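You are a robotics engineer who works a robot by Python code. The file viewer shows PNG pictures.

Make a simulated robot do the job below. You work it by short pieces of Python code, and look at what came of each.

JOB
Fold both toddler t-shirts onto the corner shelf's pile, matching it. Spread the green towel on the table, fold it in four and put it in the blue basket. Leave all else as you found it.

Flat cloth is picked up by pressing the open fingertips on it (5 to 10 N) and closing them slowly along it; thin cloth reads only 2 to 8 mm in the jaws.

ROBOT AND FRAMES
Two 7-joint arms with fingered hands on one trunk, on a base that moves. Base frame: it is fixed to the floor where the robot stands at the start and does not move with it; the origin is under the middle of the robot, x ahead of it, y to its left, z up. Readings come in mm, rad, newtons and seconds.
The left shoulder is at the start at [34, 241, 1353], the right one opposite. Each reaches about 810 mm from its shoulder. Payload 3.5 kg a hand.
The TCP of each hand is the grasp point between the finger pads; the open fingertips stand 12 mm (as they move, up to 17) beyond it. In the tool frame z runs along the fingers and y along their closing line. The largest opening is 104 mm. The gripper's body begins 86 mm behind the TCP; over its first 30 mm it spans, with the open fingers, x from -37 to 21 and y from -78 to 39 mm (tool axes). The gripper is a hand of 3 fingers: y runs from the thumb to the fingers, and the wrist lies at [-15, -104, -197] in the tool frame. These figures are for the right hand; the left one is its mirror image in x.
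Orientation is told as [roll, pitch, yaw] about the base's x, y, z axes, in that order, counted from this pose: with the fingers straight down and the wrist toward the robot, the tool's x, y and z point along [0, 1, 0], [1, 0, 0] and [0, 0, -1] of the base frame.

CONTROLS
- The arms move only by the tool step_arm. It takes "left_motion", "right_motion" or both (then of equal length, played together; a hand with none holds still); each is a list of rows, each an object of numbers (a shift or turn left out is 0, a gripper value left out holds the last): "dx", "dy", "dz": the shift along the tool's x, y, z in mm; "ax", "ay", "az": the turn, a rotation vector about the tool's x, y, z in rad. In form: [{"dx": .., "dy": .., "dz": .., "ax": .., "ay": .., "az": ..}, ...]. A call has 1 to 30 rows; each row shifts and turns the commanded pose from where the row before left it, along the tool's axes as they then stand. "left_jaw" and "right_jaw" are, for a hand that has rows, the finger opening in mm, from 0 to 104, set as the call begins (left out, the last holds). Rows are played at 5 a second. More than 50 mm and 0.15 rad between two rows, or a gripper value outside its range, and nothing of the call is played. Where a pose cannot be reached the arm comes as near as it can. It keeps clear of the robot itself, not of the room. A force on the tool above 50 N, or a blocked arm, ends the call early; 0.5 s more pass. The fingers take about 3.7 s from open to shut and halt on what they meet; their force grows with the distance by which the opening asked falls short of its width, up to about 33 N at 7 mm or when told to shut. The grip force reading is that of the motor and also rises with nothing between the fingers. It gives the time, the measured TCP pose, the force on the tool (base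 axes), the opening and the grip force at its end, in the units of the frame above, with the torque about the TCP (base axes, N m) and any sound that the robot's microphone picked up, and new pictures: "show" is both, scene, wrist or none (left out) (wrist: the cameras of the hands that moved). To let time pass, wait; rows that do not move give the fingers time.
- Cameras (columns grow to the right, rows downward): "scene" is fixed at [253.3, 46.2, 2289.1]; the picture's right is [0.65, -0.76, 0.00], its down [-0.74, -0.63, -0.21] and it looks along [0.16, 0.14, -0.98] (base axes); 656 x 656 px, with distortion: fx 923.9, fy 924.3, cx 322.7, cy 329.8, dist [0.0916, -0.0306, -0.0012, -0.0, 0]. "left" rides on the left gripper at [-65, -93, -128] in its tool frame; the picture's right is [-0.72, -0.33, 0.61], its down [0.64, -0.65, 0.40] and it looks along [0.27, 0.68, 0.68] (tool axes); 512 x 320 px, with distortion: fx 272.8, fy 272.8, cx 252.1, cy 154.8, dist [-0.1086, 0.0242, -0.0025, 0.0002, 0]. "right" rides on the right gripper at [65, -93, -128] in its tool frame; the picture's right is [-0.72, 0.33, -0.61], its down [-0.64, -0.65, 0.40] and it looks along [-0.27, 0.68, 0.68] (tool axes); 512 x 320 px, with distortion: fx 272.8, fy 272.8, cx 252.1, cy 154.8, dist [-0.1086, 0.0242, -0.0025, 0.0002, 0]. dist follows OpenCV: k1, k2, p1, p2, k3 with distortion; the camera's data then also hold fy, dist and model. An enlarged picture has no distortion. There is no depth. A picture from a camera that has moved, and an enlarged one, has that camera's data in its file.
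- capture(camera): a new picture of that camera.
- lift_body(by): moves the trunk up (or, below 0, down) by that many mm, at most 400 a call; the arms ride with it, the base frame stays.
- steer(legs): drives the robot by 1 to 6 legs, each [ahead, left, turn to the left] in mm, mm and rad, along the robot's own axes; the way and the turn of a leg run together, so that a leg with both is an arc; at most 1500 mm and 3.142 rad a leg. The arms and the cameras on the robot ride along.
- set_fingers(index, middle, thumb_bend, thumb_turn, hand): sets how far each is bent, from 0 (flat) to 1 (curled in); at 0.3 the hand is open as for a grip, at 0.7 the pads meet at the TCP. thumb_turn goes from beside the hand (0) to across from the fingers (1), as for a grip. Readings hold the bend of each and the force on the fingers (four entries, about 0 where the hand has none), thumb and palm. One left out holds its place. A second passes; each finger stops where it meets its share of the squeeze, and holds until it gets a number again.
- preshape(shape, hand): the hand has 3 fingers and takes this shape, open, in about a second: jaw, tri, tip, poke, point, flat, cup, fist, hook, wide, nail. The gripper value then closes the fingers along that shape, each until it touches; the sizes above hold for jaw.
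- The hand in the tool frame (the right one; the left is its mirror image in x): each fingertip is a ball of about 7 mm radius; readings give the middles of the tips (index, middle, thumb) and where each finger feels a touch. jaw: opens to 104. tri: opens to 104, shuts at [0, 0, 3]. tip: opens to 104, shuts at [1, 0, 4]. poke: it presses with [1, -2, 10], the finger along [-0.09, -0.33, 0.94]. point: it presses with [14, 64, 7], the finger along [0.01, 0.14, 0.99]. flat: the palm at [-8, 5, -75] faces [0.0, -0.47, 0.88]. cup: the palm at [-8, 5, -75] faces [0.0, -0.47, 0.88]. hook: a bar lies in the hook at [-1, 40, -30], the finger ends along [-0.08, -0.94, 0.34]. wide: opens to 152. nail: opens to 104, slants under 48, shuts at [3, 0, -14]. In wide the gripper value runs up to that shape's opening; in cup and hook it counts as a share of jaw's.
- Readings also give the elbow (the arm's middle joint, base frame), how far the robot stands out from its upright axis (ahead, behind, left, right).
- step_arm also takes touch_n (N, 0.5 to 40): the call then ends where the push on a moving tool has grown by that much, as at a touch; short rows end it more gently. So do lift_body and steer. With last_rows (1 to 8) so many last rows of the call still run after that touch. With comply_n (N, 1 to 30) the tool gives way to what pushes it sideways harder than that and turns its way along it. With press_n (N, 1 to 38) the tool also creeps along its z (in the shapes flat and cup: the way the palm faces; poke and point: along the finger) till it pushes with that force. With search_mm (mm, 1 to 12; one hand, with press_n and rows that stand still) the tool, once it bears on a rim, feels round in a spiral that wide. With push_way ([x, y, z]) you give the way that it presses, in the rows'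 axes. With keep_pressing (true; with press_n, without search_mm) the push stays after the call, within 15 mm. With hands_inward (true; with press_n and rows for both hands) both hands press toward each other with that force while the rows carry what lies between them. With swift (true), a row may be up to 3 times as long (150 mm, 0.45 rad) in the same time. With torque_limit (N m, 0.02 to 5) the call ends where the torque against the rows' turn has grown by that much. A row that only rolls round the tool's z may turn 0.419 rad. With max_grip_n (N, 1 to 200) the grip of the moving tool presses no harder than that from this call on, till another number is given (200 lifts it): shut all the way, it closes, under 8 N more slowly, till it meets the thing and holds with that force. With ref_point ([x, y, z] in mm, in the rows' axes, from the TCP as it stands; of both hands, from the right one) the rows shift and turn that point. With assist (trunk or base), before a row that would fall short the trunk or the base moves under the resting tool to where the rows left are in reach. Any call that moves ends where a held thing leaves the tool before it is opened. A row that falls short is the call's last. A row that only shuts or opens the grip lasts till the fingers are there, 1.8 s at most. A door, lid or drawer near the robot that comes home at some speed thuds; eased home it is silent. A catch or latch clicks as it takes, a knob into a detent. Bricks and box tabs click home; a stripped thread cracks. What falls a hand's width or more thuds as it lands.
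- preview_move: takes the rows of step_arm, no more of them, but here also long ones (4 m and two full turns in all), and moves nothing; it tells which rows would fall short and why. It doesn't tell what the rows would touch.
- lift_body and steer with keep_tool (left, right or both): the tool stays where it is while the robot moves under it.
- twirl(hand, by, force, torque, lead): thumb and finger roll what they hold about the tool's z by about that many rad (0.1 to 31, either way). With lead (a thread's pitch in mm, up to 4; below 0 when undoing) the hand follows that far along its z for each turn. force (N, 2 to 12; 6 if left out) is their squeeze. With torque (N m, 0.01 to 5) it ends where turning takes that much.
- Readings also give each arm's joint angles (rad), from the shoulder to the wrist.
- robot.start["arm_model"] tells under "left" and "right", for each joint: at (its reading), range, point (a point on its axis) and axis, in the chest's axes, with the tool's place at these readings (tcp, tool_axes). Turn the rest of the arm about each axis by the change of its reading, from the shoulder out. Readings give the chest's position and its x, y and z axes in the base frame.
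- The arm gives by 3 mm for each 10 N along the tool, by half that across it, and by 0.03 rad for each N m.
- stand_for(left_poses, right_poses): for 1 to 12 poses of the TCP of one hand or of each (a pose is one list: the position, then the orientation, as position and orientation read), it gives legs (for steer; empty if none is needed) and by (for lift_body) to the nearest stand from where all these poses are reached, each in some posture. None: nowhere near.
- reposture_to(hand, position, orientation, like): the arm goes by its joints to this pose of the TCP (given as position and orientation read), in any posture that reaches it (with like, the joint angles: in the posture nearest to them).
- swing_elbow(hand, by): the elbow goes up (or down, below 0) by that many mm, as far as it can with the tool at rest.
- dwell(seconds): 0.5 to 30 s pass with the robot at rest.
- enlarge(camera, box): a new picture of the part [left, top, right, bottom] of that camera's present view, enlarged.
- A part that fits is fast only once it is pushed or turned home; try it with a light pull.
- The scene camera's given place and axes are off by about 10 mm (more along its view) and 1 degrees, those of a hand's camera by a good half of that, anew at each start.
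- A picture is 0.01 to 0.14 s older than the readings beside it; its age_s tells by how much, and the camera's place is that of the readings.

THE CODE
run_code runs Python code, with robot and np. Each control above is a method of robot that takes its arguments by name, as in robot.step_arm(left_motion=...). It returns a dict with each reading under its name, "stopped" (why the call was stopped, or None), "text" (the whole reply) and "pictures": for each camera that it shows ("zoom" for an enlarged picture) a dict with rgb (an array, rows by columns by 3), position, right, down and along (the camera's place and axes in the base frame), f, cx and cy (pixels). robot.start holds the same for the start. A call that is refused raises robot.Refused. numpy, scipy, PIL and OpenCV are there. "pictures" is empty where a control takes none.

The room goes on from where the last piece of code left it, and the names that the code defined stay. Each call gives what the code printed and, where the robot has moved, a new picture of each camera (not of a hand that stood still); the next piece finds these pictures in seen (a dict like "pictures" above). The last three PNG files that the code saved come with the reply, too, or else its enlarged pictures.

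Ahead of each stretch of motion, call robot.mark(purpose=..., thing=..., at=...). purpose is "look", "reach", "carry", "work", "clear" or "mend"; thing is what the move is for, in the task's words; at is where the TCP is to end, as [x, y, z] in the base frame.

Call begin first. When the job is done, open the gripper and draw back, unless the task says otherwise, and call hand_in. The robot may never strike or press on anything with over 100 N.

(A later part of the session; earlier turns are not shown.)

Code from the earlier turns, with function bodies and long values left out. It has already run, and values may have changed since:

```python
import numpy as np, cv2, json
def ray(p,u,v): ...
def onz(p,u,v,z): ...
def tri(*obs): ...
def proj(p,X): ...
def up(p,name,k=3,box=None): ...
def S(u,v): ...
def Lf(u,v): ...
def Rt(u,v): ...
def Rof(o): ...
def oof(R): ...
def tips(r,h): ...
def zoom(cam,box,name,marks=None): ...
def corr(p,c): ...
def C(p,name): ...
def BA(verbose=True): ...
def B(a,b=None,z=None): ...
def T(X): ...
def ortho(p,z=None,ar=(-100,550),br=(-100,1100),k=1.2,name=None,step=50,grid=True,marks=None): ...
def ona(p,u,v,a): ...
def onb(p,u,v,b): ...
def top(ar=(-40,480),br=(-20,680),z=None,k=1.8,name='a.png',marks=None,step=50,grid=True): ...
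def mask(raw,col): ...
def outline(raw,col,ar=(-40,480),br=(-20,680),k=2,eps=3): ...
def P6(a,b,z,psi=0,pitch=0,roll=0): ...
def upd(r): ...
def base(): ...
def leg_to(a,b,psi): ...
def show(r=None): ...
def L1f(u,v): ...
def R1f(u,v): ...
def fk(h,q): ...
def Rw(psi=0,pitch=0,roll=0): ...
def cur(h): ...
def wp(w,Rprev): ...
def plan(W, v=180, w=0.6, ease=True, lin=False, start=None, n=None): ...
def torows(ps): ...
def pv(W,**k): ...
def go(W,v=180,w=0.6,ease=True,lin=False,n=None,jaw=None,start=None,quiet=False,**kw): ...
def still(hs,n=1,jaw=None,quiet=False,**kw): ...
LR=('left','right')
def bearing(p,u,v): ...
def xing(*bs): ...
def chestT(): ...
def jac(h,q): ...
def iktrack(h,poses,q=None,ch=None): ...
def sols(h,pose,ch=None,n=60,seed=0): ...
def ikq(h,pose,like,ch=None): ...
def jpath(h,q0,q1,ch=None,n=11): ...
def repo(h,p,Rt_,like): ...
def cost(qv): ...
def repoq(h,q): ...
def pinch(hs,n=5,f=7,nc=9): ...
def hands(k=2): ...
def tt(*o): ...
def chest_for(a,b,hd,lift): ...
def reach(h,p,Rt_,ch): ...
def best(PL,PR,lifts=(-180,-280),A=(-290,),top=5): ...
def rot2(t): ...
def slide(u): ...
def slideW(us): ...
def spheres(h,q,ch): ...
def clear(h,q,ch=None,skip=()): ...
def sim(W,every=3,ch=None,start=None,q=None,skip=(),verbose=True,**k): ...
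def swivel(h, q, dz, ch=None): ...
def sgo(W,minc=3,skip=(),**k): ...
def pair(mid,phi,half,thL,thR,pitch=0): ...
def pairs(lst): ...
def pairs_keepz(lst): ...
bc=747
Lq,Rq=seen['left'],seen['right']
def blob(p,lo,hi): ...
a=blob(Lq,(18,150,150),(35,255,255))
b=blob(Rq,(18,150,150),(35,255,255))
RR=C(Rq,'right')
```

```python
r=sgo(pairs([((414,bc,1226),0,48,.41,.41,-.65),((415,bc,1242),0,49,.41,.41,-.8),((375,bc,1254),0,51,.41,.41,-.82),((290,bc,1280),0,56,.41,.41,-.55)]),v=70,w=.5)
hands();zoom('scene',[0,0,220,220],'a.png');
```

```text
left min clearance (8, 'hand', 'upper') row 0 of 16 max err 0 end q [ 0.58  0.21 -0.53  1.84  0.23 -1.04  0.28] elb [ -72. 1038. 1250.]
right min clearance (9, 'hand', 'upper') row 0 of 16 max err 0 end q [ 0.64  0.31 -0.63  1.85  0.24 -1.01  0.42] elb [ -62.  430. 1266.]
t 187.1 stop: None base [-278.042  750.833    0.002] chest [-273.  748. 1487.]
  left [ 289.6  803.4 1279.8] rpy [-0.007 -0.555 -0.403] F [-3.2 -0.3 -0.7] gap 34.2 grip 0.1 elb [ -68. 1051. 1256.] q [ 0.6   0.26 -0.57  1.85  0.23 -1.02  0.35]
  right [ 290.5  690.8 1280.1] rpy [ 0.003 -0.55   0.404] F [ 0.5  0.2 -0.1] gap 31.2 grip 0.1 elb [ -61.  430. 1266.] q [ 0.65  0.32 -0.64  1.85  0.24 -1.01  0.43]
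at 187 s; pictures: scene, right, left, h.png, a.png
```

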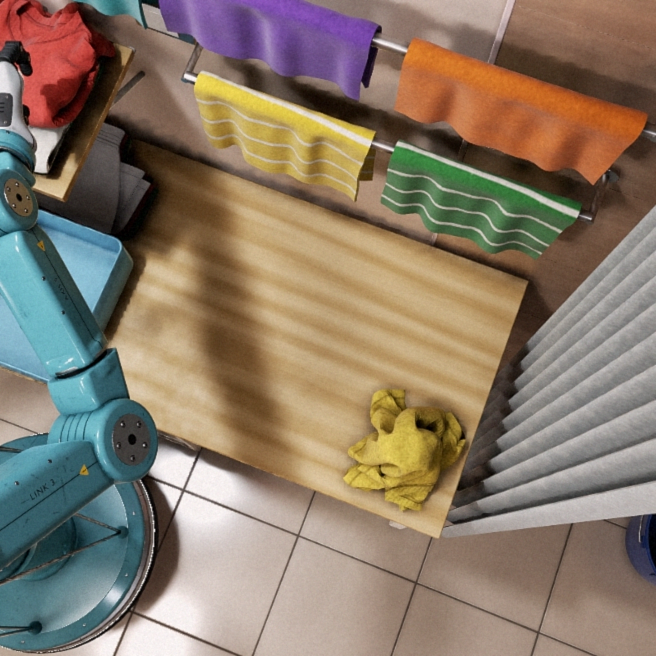

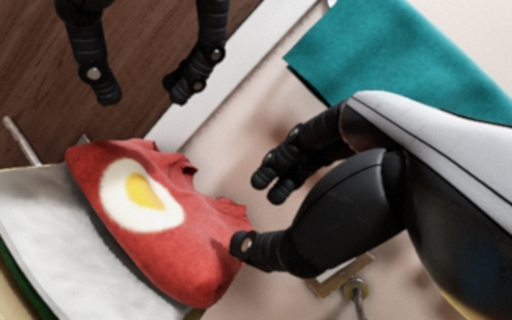

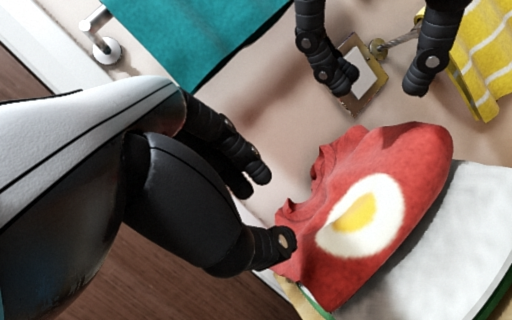

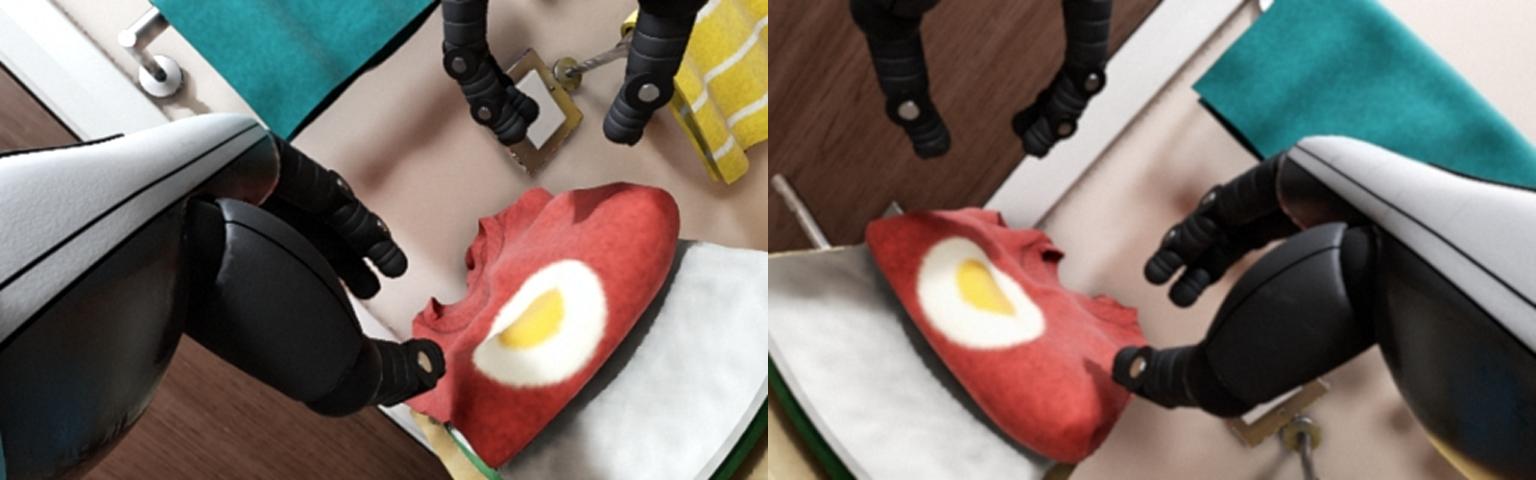

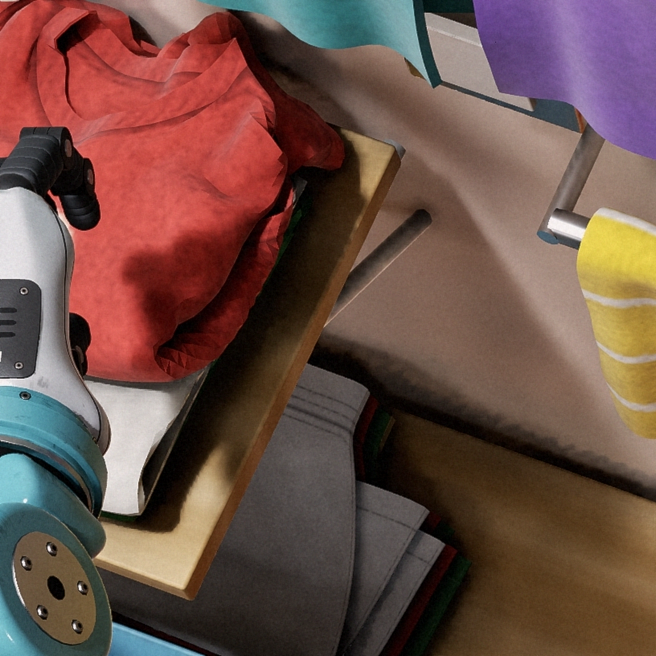

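```python
Za=zoom('left',[250,100,480,330],'b.png');Zb=zoom('right',[40,100,270,330],'c.png');Zc=zoom('scene',[0,0,180,180],'a.png')
Lq,Rq=seen['left'],seen['right']
print('logo',tt((Lq,'left',355,212),(Rq,'right',143,191)))
print('fold L',tt((Lq,'left',330,312),(Rq,'right',66,152)),'fold R',tt((Lq,'left',452,140),(Rq,'right',200,307)))
print('neck L',tt((Lq,'left',289,199),(Rq,'right',190,169)),'neck R',tt((Lq,'left',322,146),(Rq,'right',222,199)))
```

```text
Traceback (most recent call last):
  File "code69", line 2, in <module>
    Za=zoom('left',[250,100,480,330],'b.png');Zb=zoom('right',[40,100,270,330],'c.png');Zc=zoom('scene',[0,0,180,180],'a.png')
  File "code4", line 10, in zoom
    z=robot.enlarge(camera=cam,box=box)['pictures']['zoom']
      ~~~~~~~~~~~~~^^^^^^^^^^^^^^^^^^^^
Refused: 330 is not a number from 0 to 320
at 187 s; pictures: none, as the robot has not moved
```

```python
Za=zoom('left',[250,100,470,320],'b.png');Zb=zoom('right',[45,100,265,320],'c.png');Zc=zoom('scene',[0,0,180,180],'a.png')
Lq,Rq=seen['left'],seen['right']
print('logo',tt((Lq,'left',355,212),(Rq,'right',143,191)))
print('fold L',tt((Lq,'left',330,312),(Rq,'right',66,152)),'fold R',tt((Lq,'left',452,140),(Rq,'right',200,307)))
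print('neck L',tt((Lq,'left',289,199),(Rq,'right',190,169)),'neck R',tt((Lq,'left',322,146),(Rq,'right',222,199)))
```

```text
logo (array([ 307.,  761., 1215.]), [1.4, 1.4])
fold L (array([ 291.,  826., 1190.]), [0.4, 0.4]) fold R (array([ 294.,  667., 1197.]), [1.3, 1.3])
neck L (array([ 420.,  776., 1207.]), [3.3, 3.3]) neck R (array([ 377.,  720., 1236.]), [6.6, 6.6])
at 187 s; pictures: b.png, c.png, a.png
```

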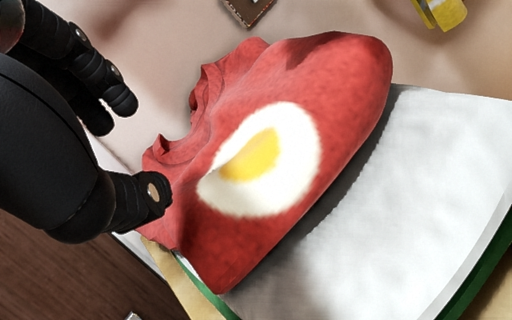

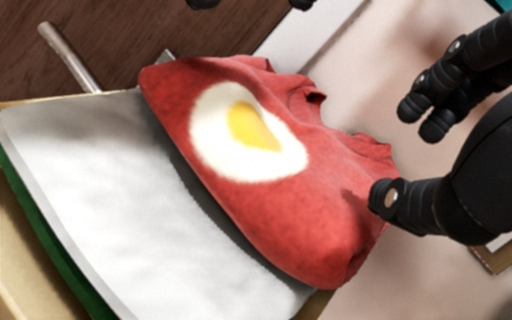

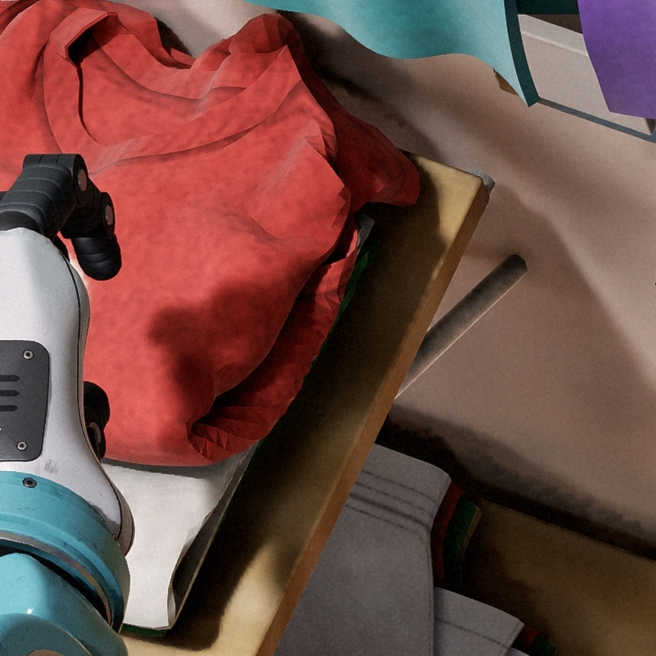

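```python
robot.mark(purpose='mend',thing='folded red t-shirt: draw it forward by its fold, flush with the pile',at=list(B(255,797,1194)))
r=sgo(pairs([((262,748,1240),0,52,.36,.36,-.72),((278,748,1209),0,50,.36,.36,-.75),((306,748,1207),0,50,.36,.36,-.75)]),v=80,jaw=52)
r=sgo(pairs([((307,748,1200),0,50,.36,.36,-.8)]),n=12,jaw=0)
r=sgo(pairs([((280,748,1196),0,51,.36,.36,-.9),((253,748,1192),0,52,.36,.36,-1.0)]),v=45)
hands();zoom('scene',[0,0,220,220],'a.png');
```

```text
left min clearance (61, 'hand', 'pile') row 9 of 9 max err 0 end q [ 0.4   0.2  -0.56  1.66 -0.09 -0.54  0.46] elb [-117. 1032. 1220.]
right min clearance (61, 'hand', 'pile') row 9 of 9 max err 0 end q [ 0.43  0.24 -0.62  1.66 -0.14 -0.55  0.57] elb [-111.  452. 1225.]
t 189.5 stop: None base [-278.042  750.833    0.004] chest [-275.  748. 1487.]
  left [ 304.6  797.8 1208.8] rpy [ 0.    -0.745 -0.368] F [-6.6 -2.   3.4] gap 51.4 grip 0.1 elb [-117. 1033. 1221.] q [ 0.4   0.2  -0.56  1.66 -0.06 -0.55  0.44]
  right [ 304.9  698.  1207.5] rpy [-0.002 -0.747  0.363] F [-1.2  0.9  1.8] gap 51.2 grip 0.0 elb [-112.  453. 1225.] q [ 0.42  0.24 -0.61  1.66 -0.12 -0.55  0.54]
left min clearance (50, 'hand', 'pile') row 11 of 12 max err 0 end q [ 0.36  0.17 -0.53  1.62 -0.13 -0.44  0.45] elb [-128. 1024. 1214.]
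right min clearance (50, 'hand', 'pile') row 11 of 12 max err 0 end q [ 0.38  0.2  -0.58  1.62 -0.19 -0.45  0.56] elb [-122.  462. 1218.]
t 192.4 stop: None base [-278.042  750.833    0.002] chest [-274.  748. 1487.]
  left [ 307.9  797.4 1200.2] rpy [-0.    -0.803 -0.357] F [-6.7 -3.2  2.4] gap 0.0 grip 33.1 elb [-127. 1022. 1214.] q [ 0.36  0.16 -0.52  1.62 -0.14 -0.44  0.44]
  right [ 307.9  698.2 1201.4] rpy [ 0.    -0.81   0.363] F [-0.1  0.6  3.4] gap 0.0 grip 33.1 elb [-122.  462. 1218.] q [ 0.38  0.2  -0.57  1.62 -0.19 -0.43  0.56]
left min clearance (44, 'thumb', 'shelf') row 5 of 8 max err 0 end q [ 0.08  0.08 -0.4   1.72 -0.33 -0.12  0.43] elb [-207. 1001. 1188.]
right min clearance (44, 'thumb', 'shelf') row 5 of 8 max err 0 end q [ 0.08  0.09 -0.41  1.72 -0.44 -0.13  0.55] elb [-205.  491. 1188.]
t 194.5 stop: None base [-277.948  750.8      0.002] chest [-274.  748. 1487.]
  left [ 253.8  799.7 1194.1] rpy [ 0.004 -1.012 -0.364] F [-4.5 -5.2  5.8] gap 0.0 grip 33.1 elb [-207.  999. 1188.] q [ 0.08  0.07 -0.39  1.72 -0.33 -0.1   0.42]
  right [ 254.1  696.2 1194.2] rpy [ 0.002 -1.002  0.36 ] F [3.3 2.1 6.9] gap 0.0 grip 33.1 elb [-203.  490. 1189.] q [ 0.09  0.09 -0.41  1.72 -0.42 -0.13  0.54]
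at 195 s; pictures: scene, right, left, h.png, a.png
```

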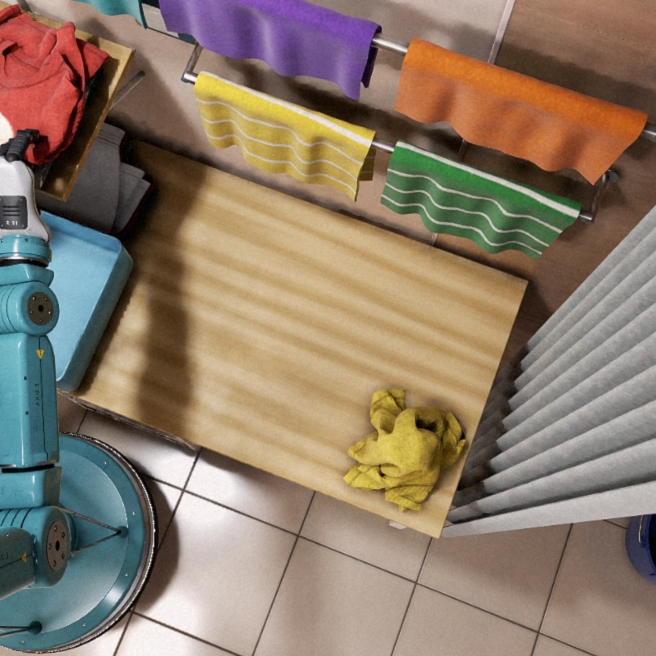

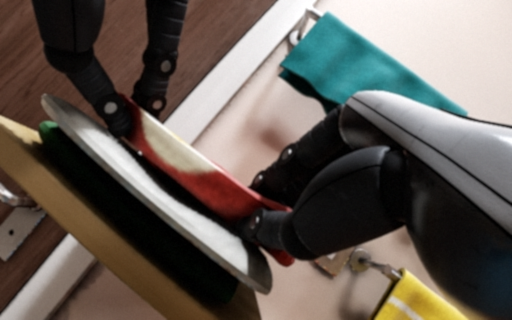

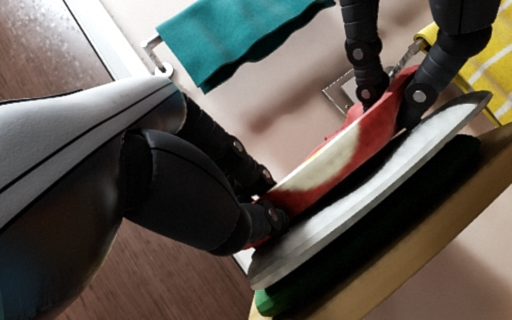

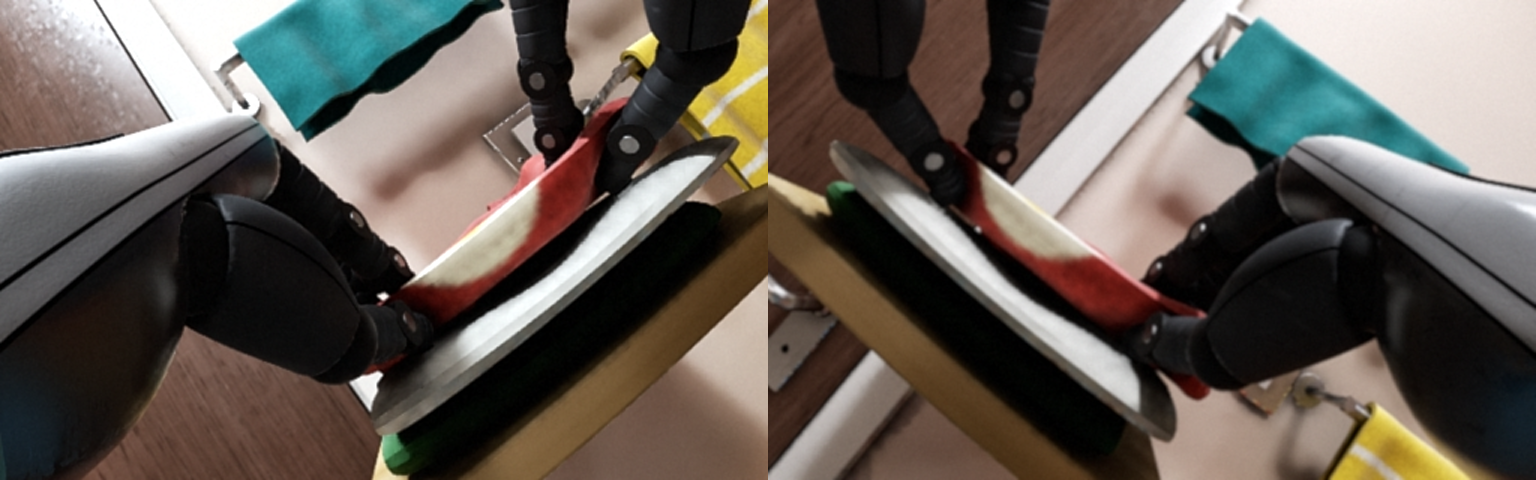

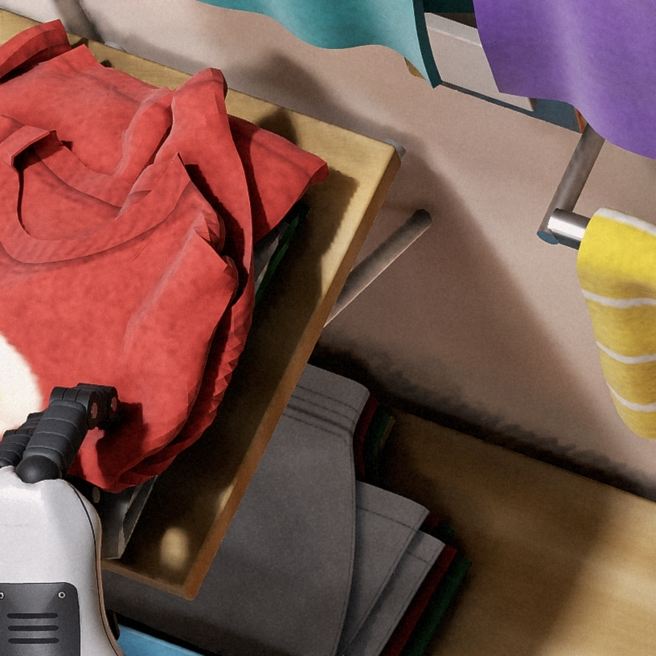

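```python
Lq,Rq=seen['left'],seen['right']
print('white L',tt((Lq,'left',250,283),(Rq,'right',43,96)),'white R',tt((Lq,'left',491,94),(Rq,'right',268,293)))
print('green L',tt((Lq,'left',260,303),(Rq,'right',42,128)),'green R',tt((Lq,'left',478,143),(Rq,'right',232,303)))
Zs=robot.enlarge(camera='scene',box=[0,0,220,220])['pictures']['zoom'];ZS=C(Zs,'scene')
print('white corner now',T(onz(ZS,112,560,1161)).round(0),'before',T(onz(ZS,138,517,1161)).round(0))
for n,u,v,z in [('neckR',182,155,1210),('neckL',55,132,1212),('hem R',326,168,1185),('hem',85,45,1190),('hem flap',215,70,1205)]: print(n,T(onz(ZS,u,v,z)).round(0))
```

```text
white L (array([ 217.,  826., 1168.]), [1.1, 1.1]) white R (array([ 221.,  670., 1164.]), [0.6, 0.6])
green L (array([ 242.,  833., 1152.]), [2.7, 2.7]) green R (array([ 246.,  677., 1144.]), [0.5, 0.5])
white corner now [ 217.  673. 1161.] before [ 239.  671. 1161.]
neckR [ 386.  701. 1210.]
neckL [ 376.  757. 1212.]
hem R [ 414.  651. 1185.]
hem [ 429.  775. 1190.]
hem flap [ 431.  707. 1205.]
at 195 s; pictures: 294_zoom.png
```

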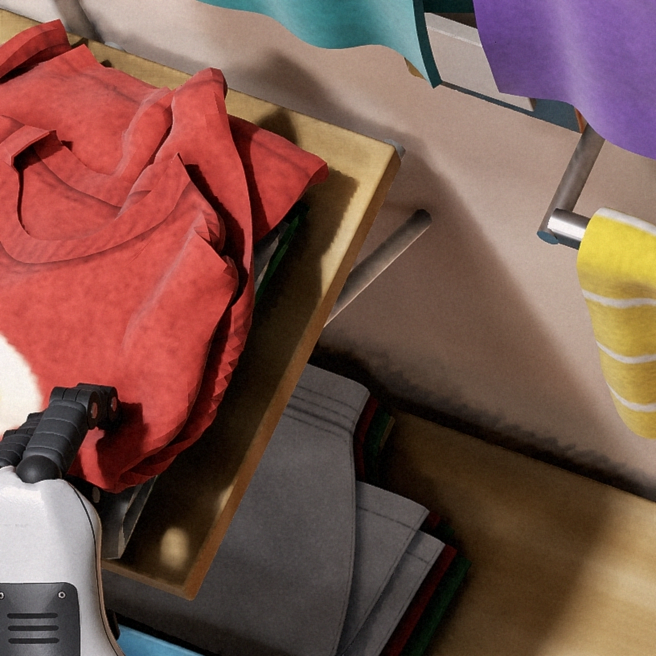

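```python
robot.mark(purpose='mend',thing='white shirt of the pile: push it back into place',at=list(B(277,800,1194)))
r=go({h:[tuple(cur(h)[0]+[24,0,0])] for h in LR},v=30)
r=go({h:[tuple(cur(h)[0]+[0,0,25])] for h in LR},v=60)
hands()
Zs=zoom('scene',[0,0,220,220],'a.png')
```

```text
t 196.3 stop: None base [-277.948  750.8      0.002] chest [-276.  748. 1487.]
  left [ 274.   799.2 1194.3] rpy [ 0.002 -1.011 -0.364] F [-10.7  -5.    6.1] gap 0.0 grip 32.9 elb [-185.  998. 1192.] q [ 0.15  0.07 -0.39  1.63 -0.31 -0.09  0.42]
  right [ 274.8  696.3 1194.4] rpy [ 0.002 -1.     0.362] F [-2.8  0.8  6.9] gap 0.0 grip 33.2 elb [-182.  493. 1193.] q [ 0.16  0.09 -0.41  1.64 -0.41 -0.12  0.55]
t 197.6 stop: None base [-278.042  750.833    0.002] chest [-274.  748. 1487.]
  left [ 278.2  800.  1214.3] rpy [ 0.005 -1.002 -0.363] F [-6.9 -4.6 -1.7] gap 0.0 grip 33.3 elb [-178. 1005. 1194.] q [ 0.18  0.09 -0.42  1.7  -0.29 -0.18  0.43]
  right [ 277.6  696.3 1215.2] rpy [ 0.    -0.993  0.362] F [0.4 1.4 0.7] gap 0.0 grip 32.9 elb [-174.  482. 1196.] q [ 0.19  0.12 -0.44  1.71 -0.37 -0.21  0.55]
at 198 s; pictures: scene, right, left, h.png, a.png
```

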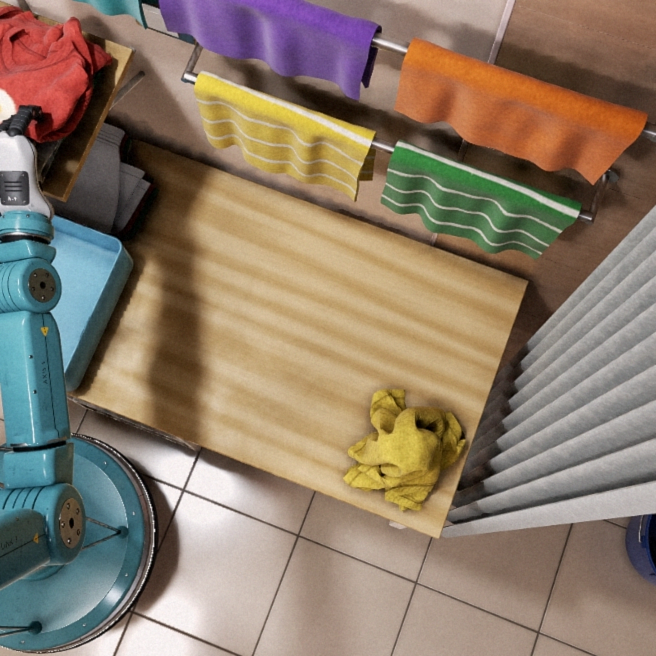

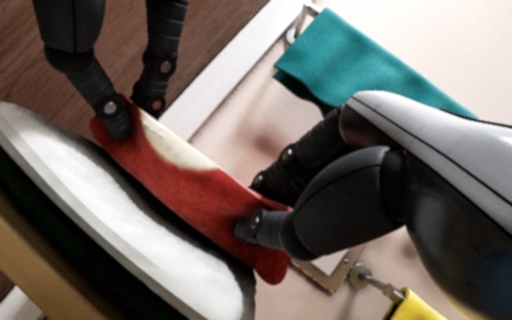

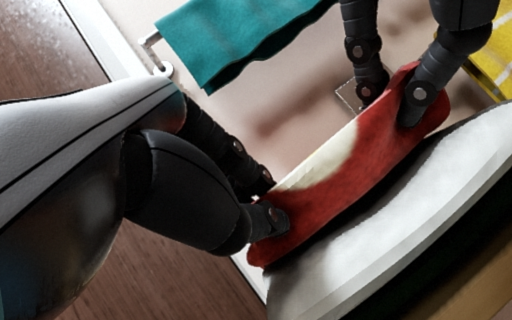

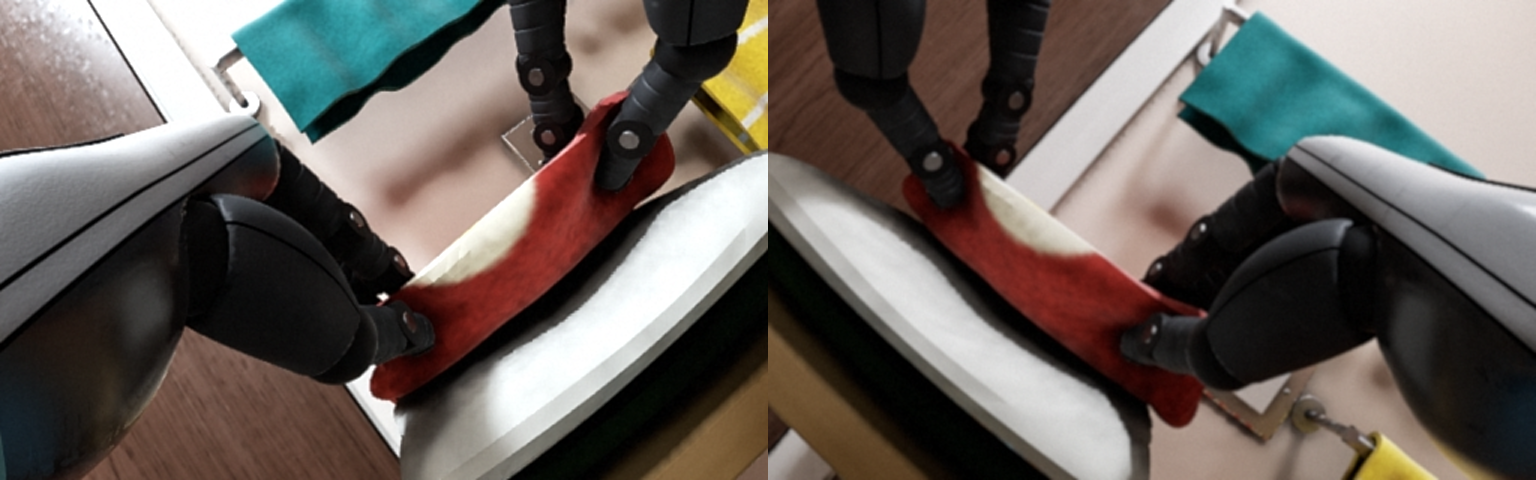

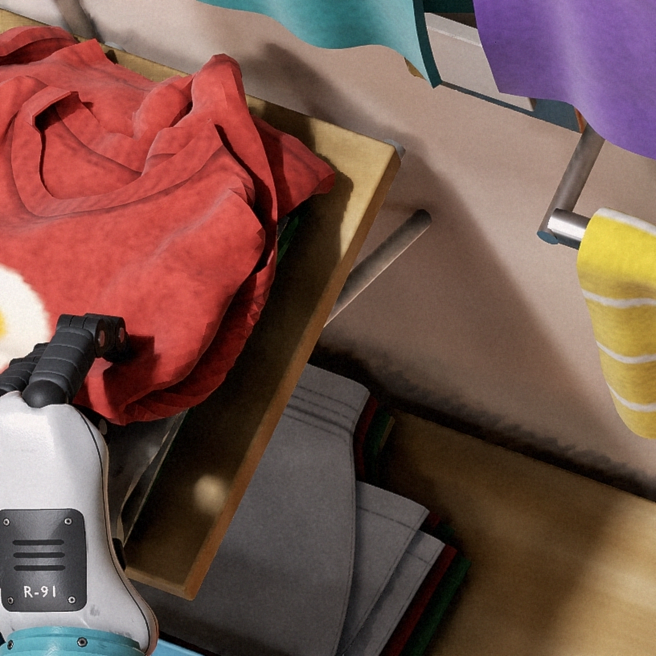

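```python
robot.mark(purpose='mend',thing='red t-shirt: back to the table to even its halves',at=list(B(150,450,822)))
r=sgo(pairs([((272,748,1290),0,52,.36,.36,-.85),((235,748,1375),0,52,.36,.36,-.65),((190,748,1415),0,52,.36,.36,-.55)]),v=100)
hands()
r=upd(robot.steer(legs=[leg_to(-335,420,0)]));show()
Za=zoom('left',[190,30,480,320],'b.png');Zb=zoom('right',[20,30,310,320],'c.png')
```

```text
left min clearance (57, 'thumb', 'shelf') row 0 of 13 max err 0 end q [ 0.76  0.13 -0.51  2.29  0.2  -1.7   0.41] elb [ -29. 1013. 1285.]
right min clearance (58, 'thumb', 'shelf') row 0 of 13 max err 0 end q [ 0.8   0.19 -0.56  2.29  0.23 -1.68  0.49] elb [ -23.  465. 1295.]
t 201.8 stop: None base [-278.042  750.833    0.002] chest [-274.  748. 1488.]
  left [ 190.1  800.4 1415.6] rpy [-0.002 -0.553 -0.359] F [-3.6 -3.6 -0.9] gap 0.0 grip 33.1 elb [ -21. 1040. 1301.] q [ 0.82  0.22 -0.58  2.29  0.25 -1.67  0.53]
  right [ 189.6  697.1 1414.8] rpy [-0.003 -0.552  0.355] F [-0.4  3.1 -0.2] gap 0.0 grip 33.3 elb [ -22.  465. 1296.] q [ 0.8   0.19 -0.57  2.29  0.22 -1.69  0.5 ]
t 205.1 stop: None base [-334.893  420.044   -0.001] chest [-332.  418. 1488.]
  left [ 131.   469.2 1416. ] rpy [ 0.003 -0.548 -0.364] F [-4.2 -5.1 -1.5] gap 0.0 grip 33.1 elb [ -77.  710. 1302.] q [ 0.83  0.22 -0.58  2.29  0.26 -1.68  0.53]
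  right [ 131.1  365.6 1415. ] rpy [ 0.    -0.552  0.353] F [-0.2  3.2 -0.8] gap 0.0 grip 33.2 elb [ -81.  135. 1296.] q [ 0.8   0.2  -0.56  2.3   0.23 -1.68  0.5 ]
at 206 s; pictures: scene, right, left, h.png, b.png, c.png
```

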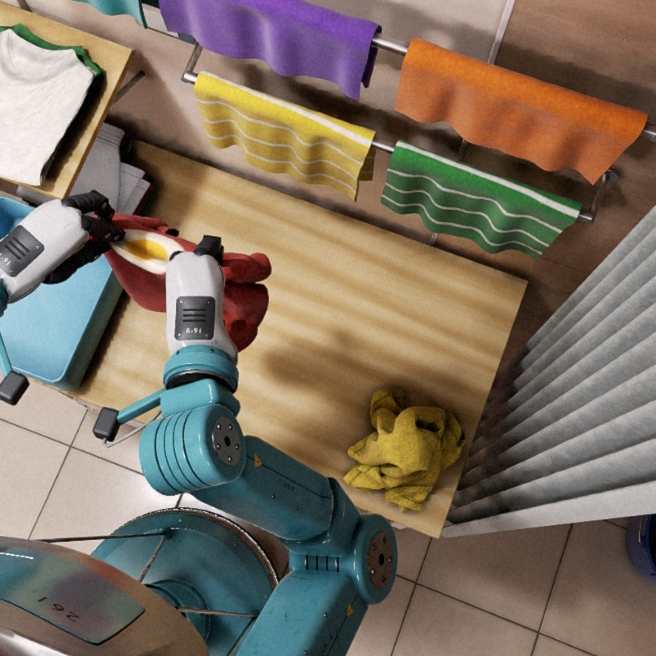

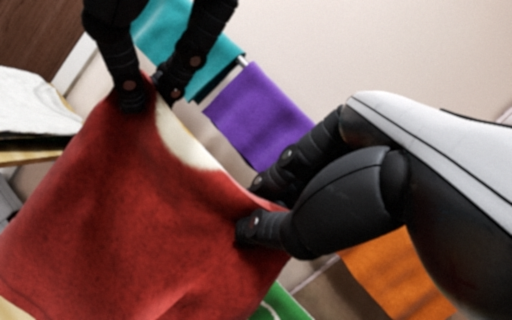

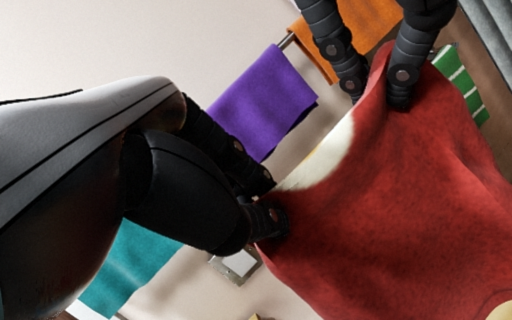

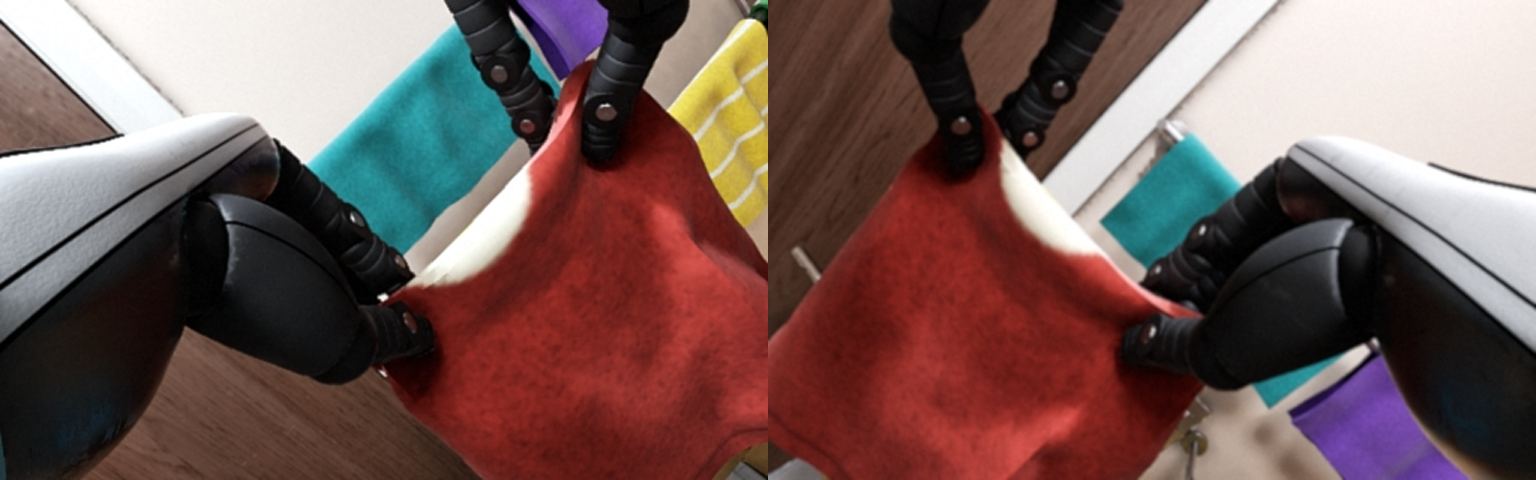

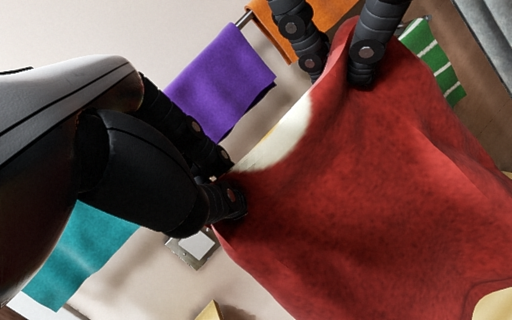

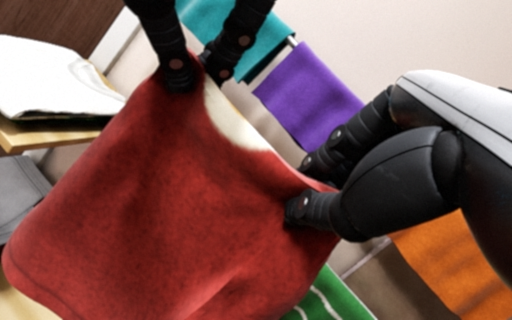

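```python
r=upd(robot.lift_body(by=-300));show()
W=pairs([((260,410,1070),0,52,.36,.36,-.7),((335,410,1025),0,52,.36,.36,-.8),((250,410,925),0,52,.36,.36,-.8),((165,410,842),0,52,.36,.36,-.8),((140,410,828),0,52,.36,.36,-.8)])
r=sgo(W,v=110)
raw=top(k=2.4,ar=(60,460),br=(210,610));hands()
```

```text
t 211.8 stop: None base [-334.958  419.855   -0.001] chest [-283.  418. 1188.]
  left [ 131.2  469.7 1117.3] rpy [ 0.    -0.55  -0.363] F [-3.4 -3.3 -0.8] gap 0.0 grip 33.4 elb [-41. 673. 979.] q [ 0.88  0.1  -0.55  2.46  0.15 -1.87  0.44]
  right [ 130.6  367.1 1116.3] rpy [ 0.004 -0.551  0.353] F [ 0.8  2.8 -1.1] gap 0.0 grip 33.3 elb [-46. 170. 974.] q [ 0.86  0.07 -0.54  2.46  0.12 -1.87  0.42]
left min clearance (1, 'fore', 'basket') row 14 of 24 max err 0 end q [-0.08  0.11 -0.46  1.94 -0.42 -0.27  0.42] elb [-305.  678.  885.]
right min clearance (30, 'fing', 'towelY') row 11 of 24 max err 0 end q [-0.1   0.13 -0.42  1.96 -0.28 -0.25  0.3 ] elb [-309.  151.  887.]
Traceback (most recent call last):
  File "code75", line 4, in <module>
    r=sgo(W,v=110)
  File "code39", line 6, in sgo
    if m<minc or max(x[2] for x in o)>6: raise RuntimeError('not run: %s clearance %s err %.0f'%(h,m,max(x[2] for x in o)))
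                                         ^^^^^^^^^^^^^^^^^^^^^^^^^^^^^^^^^^^^^^^^^^^^^^^^^^^^^^^^^^^^^^^^^^^^^^^^^^^^^^^^^^
RuntimeError: not run: left clearance 1 err 0
at 212 s; pictures: scene, right, left
```

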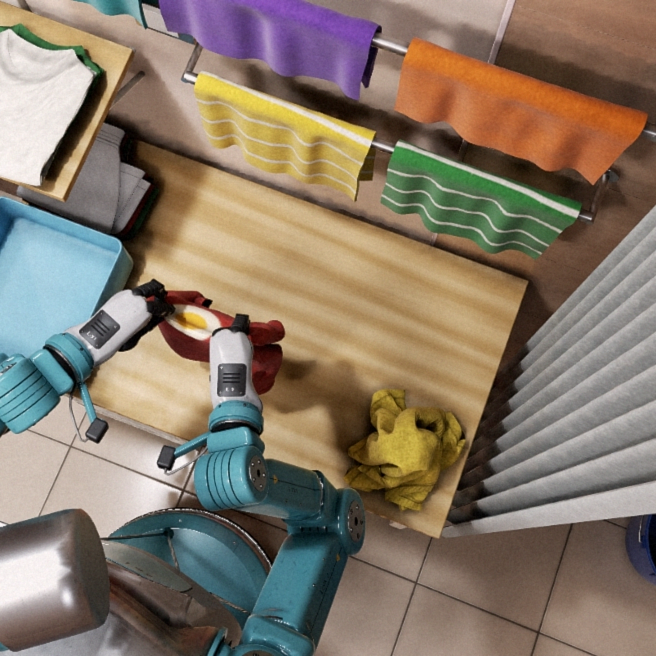

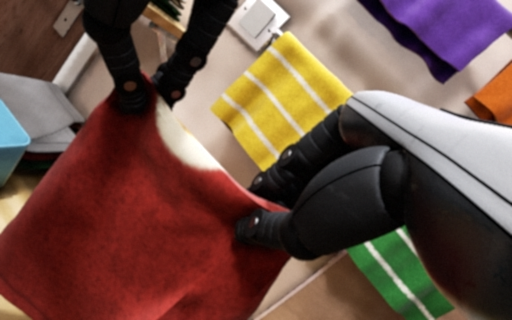

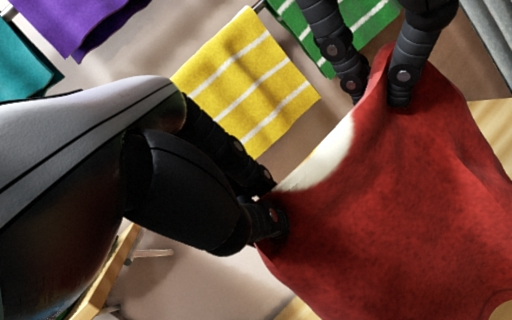

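```python
W=pairs([((260,392,1070),0,52,.36,.36,-.55),((330,390,1020),0,52,.36,.36,-.6),((250,390,925),0,52,.36,.36,-.5),((165,390,842),0,52,.36,.36,-.55),((140,390,828),0,52,.36,.36,-.6)])
r=sgo(W,v=110)
raw=top(k=2.4,ar=(60,460),br=(190,590));hands()
```

```text
left min clearance (8, 'fore', 'basket') row 17 of 24 max err 0 end q [ 0.1   0.2  -0.65  2.   -0.39 -0.68  0.54] elb [-252.  701.  885.]
right min clearance (22, 'fing', 'towelY') row 11 of 24 max err 0 end q [-0.    0.24 -0.46  2.07 -0.13 -0.61  0.29] elb [-280.  118.  888.]
t 218.0 stop: None base [-334.864  419.823   -0.001] chest [-283.  418. 1188.]
  left [139.6 441.5 827.9] rpy [ 0.    -0.595 -0.366] F [-3.5 -4.7 -1. ] gap 0.0 grip 32.7 elb [-216.  739.  897.] q [ 0.24  0.34 -0.83  2.   -0.47 -0.77  0.81]
  right [141.6 337.4 827.7] rpy [-0.007 -0.604  0.363] F [1.  3.5 0.3] gap 0.0 grip 33.0 elb [-271.  103.  892.] q [ 0.03  0.3  -0.51  2.06 -0.2  -0.61  0.41]
at 220 s; pictures: scene, right, left, a.png, h.png
```

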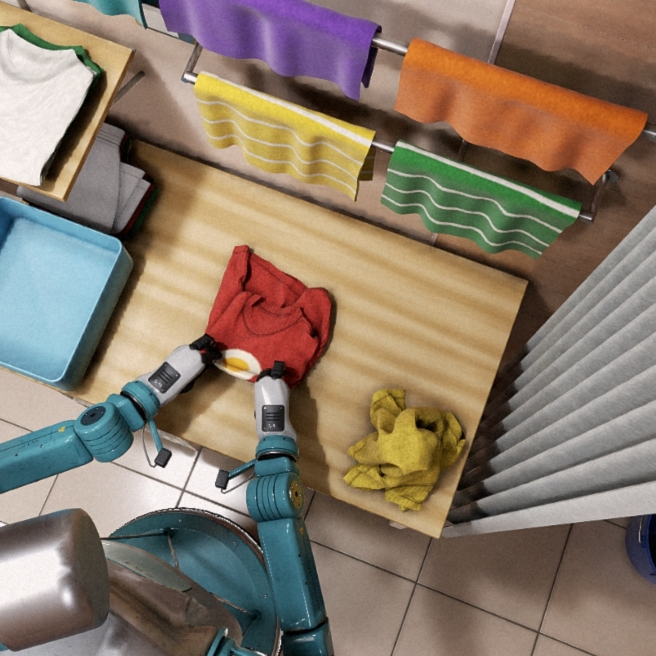

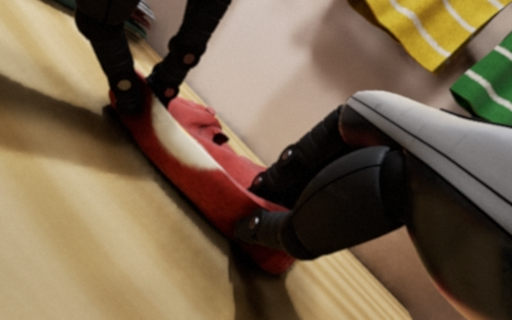

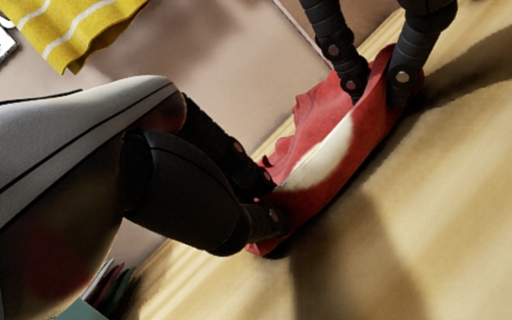

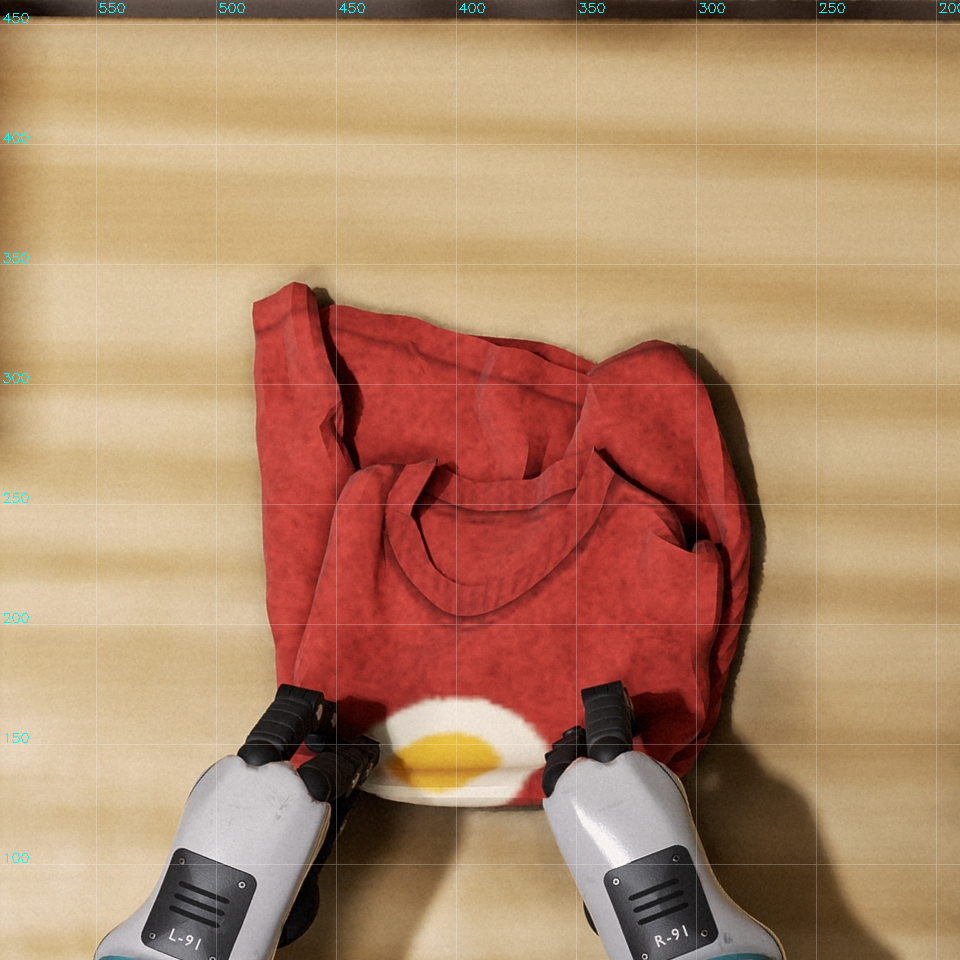

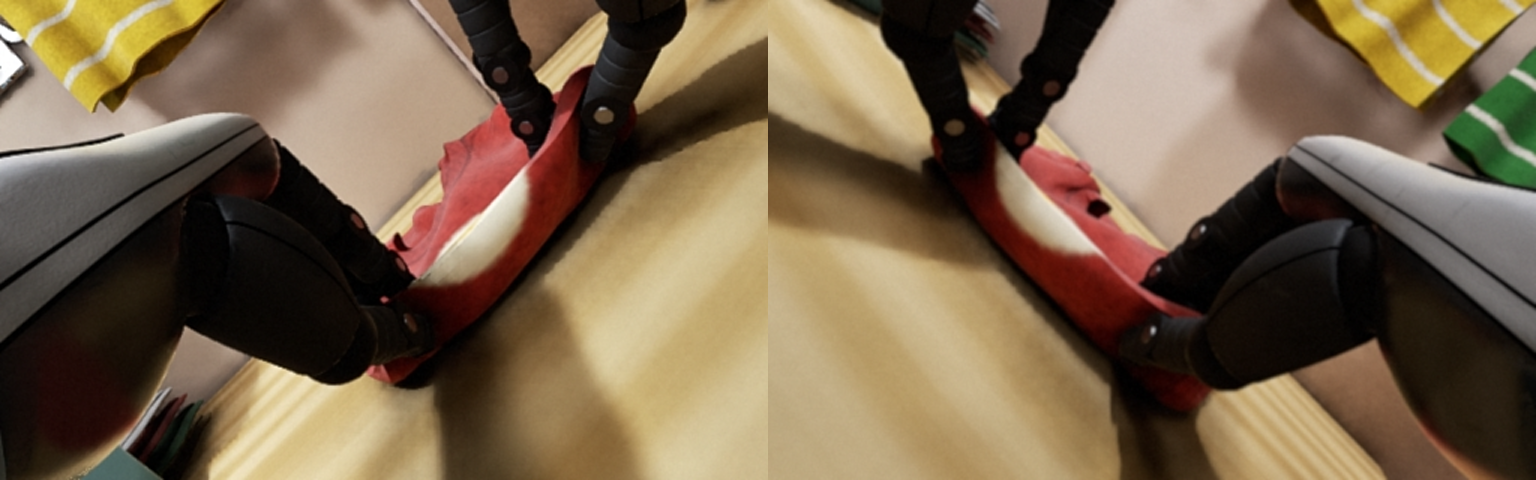

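```python
r=still(LR,4,jaw=30,quiet=True)
r=sgo({'left':[(128,444,868,-.36,-.5),(205,452,905,-.3,-.15)],'right':[(128,335,868,.36,-.5),(185,290,905,.25,-.15)]},v=130,jaw=44)
raw=top(k=2.4,ar=(60,460),br=(190,590));Za=zoom('left',[200,0,500,300],'b.png');Zb=zoom('right',[10,0,310,300],'c.png')
```

```text
left min clearance (22, 'fore', 'basket') row 5 of 6 max err 0 end q [ 0.74  0.17 -0.71  1.87  0.17 -1.48  0.51] elb [-77. 691. 948.]
right min clearance (63, 'cam', 'table') row 0 of 6 max err 0 end q [ 0.53  0.25 -0.42  2.08  0.21 -1.53  0.31] elb [-128.  114.  922.]
t 224.1 stop: None base [-334.864  419.823   -0.001] chest [-283.  419. 1188.]
  left [204.4 452.4 904.9] rpy [-0.003 -0.15  -0.3  ] F [-0.7  0.9 -0.4] gap 42.4 grip 0.0 elb [-70. 703. 955.] q [ 0.77  0.21 -0.76  1.87  0.2  -1.47  0.56]
  right [185.  289.9 904.9] rpy [ 0.009 -0.148  0.248] F [ 0.1  0.7 -1.5] gap 43.1 grip 0.1 elb [-127.  111.  922.] q [ 0.53  0.26 -0.42  2.08  0.22 -1.53  0.32]
at 224 s; pictures: scene, right, left, a.png, b.png, c.png
```

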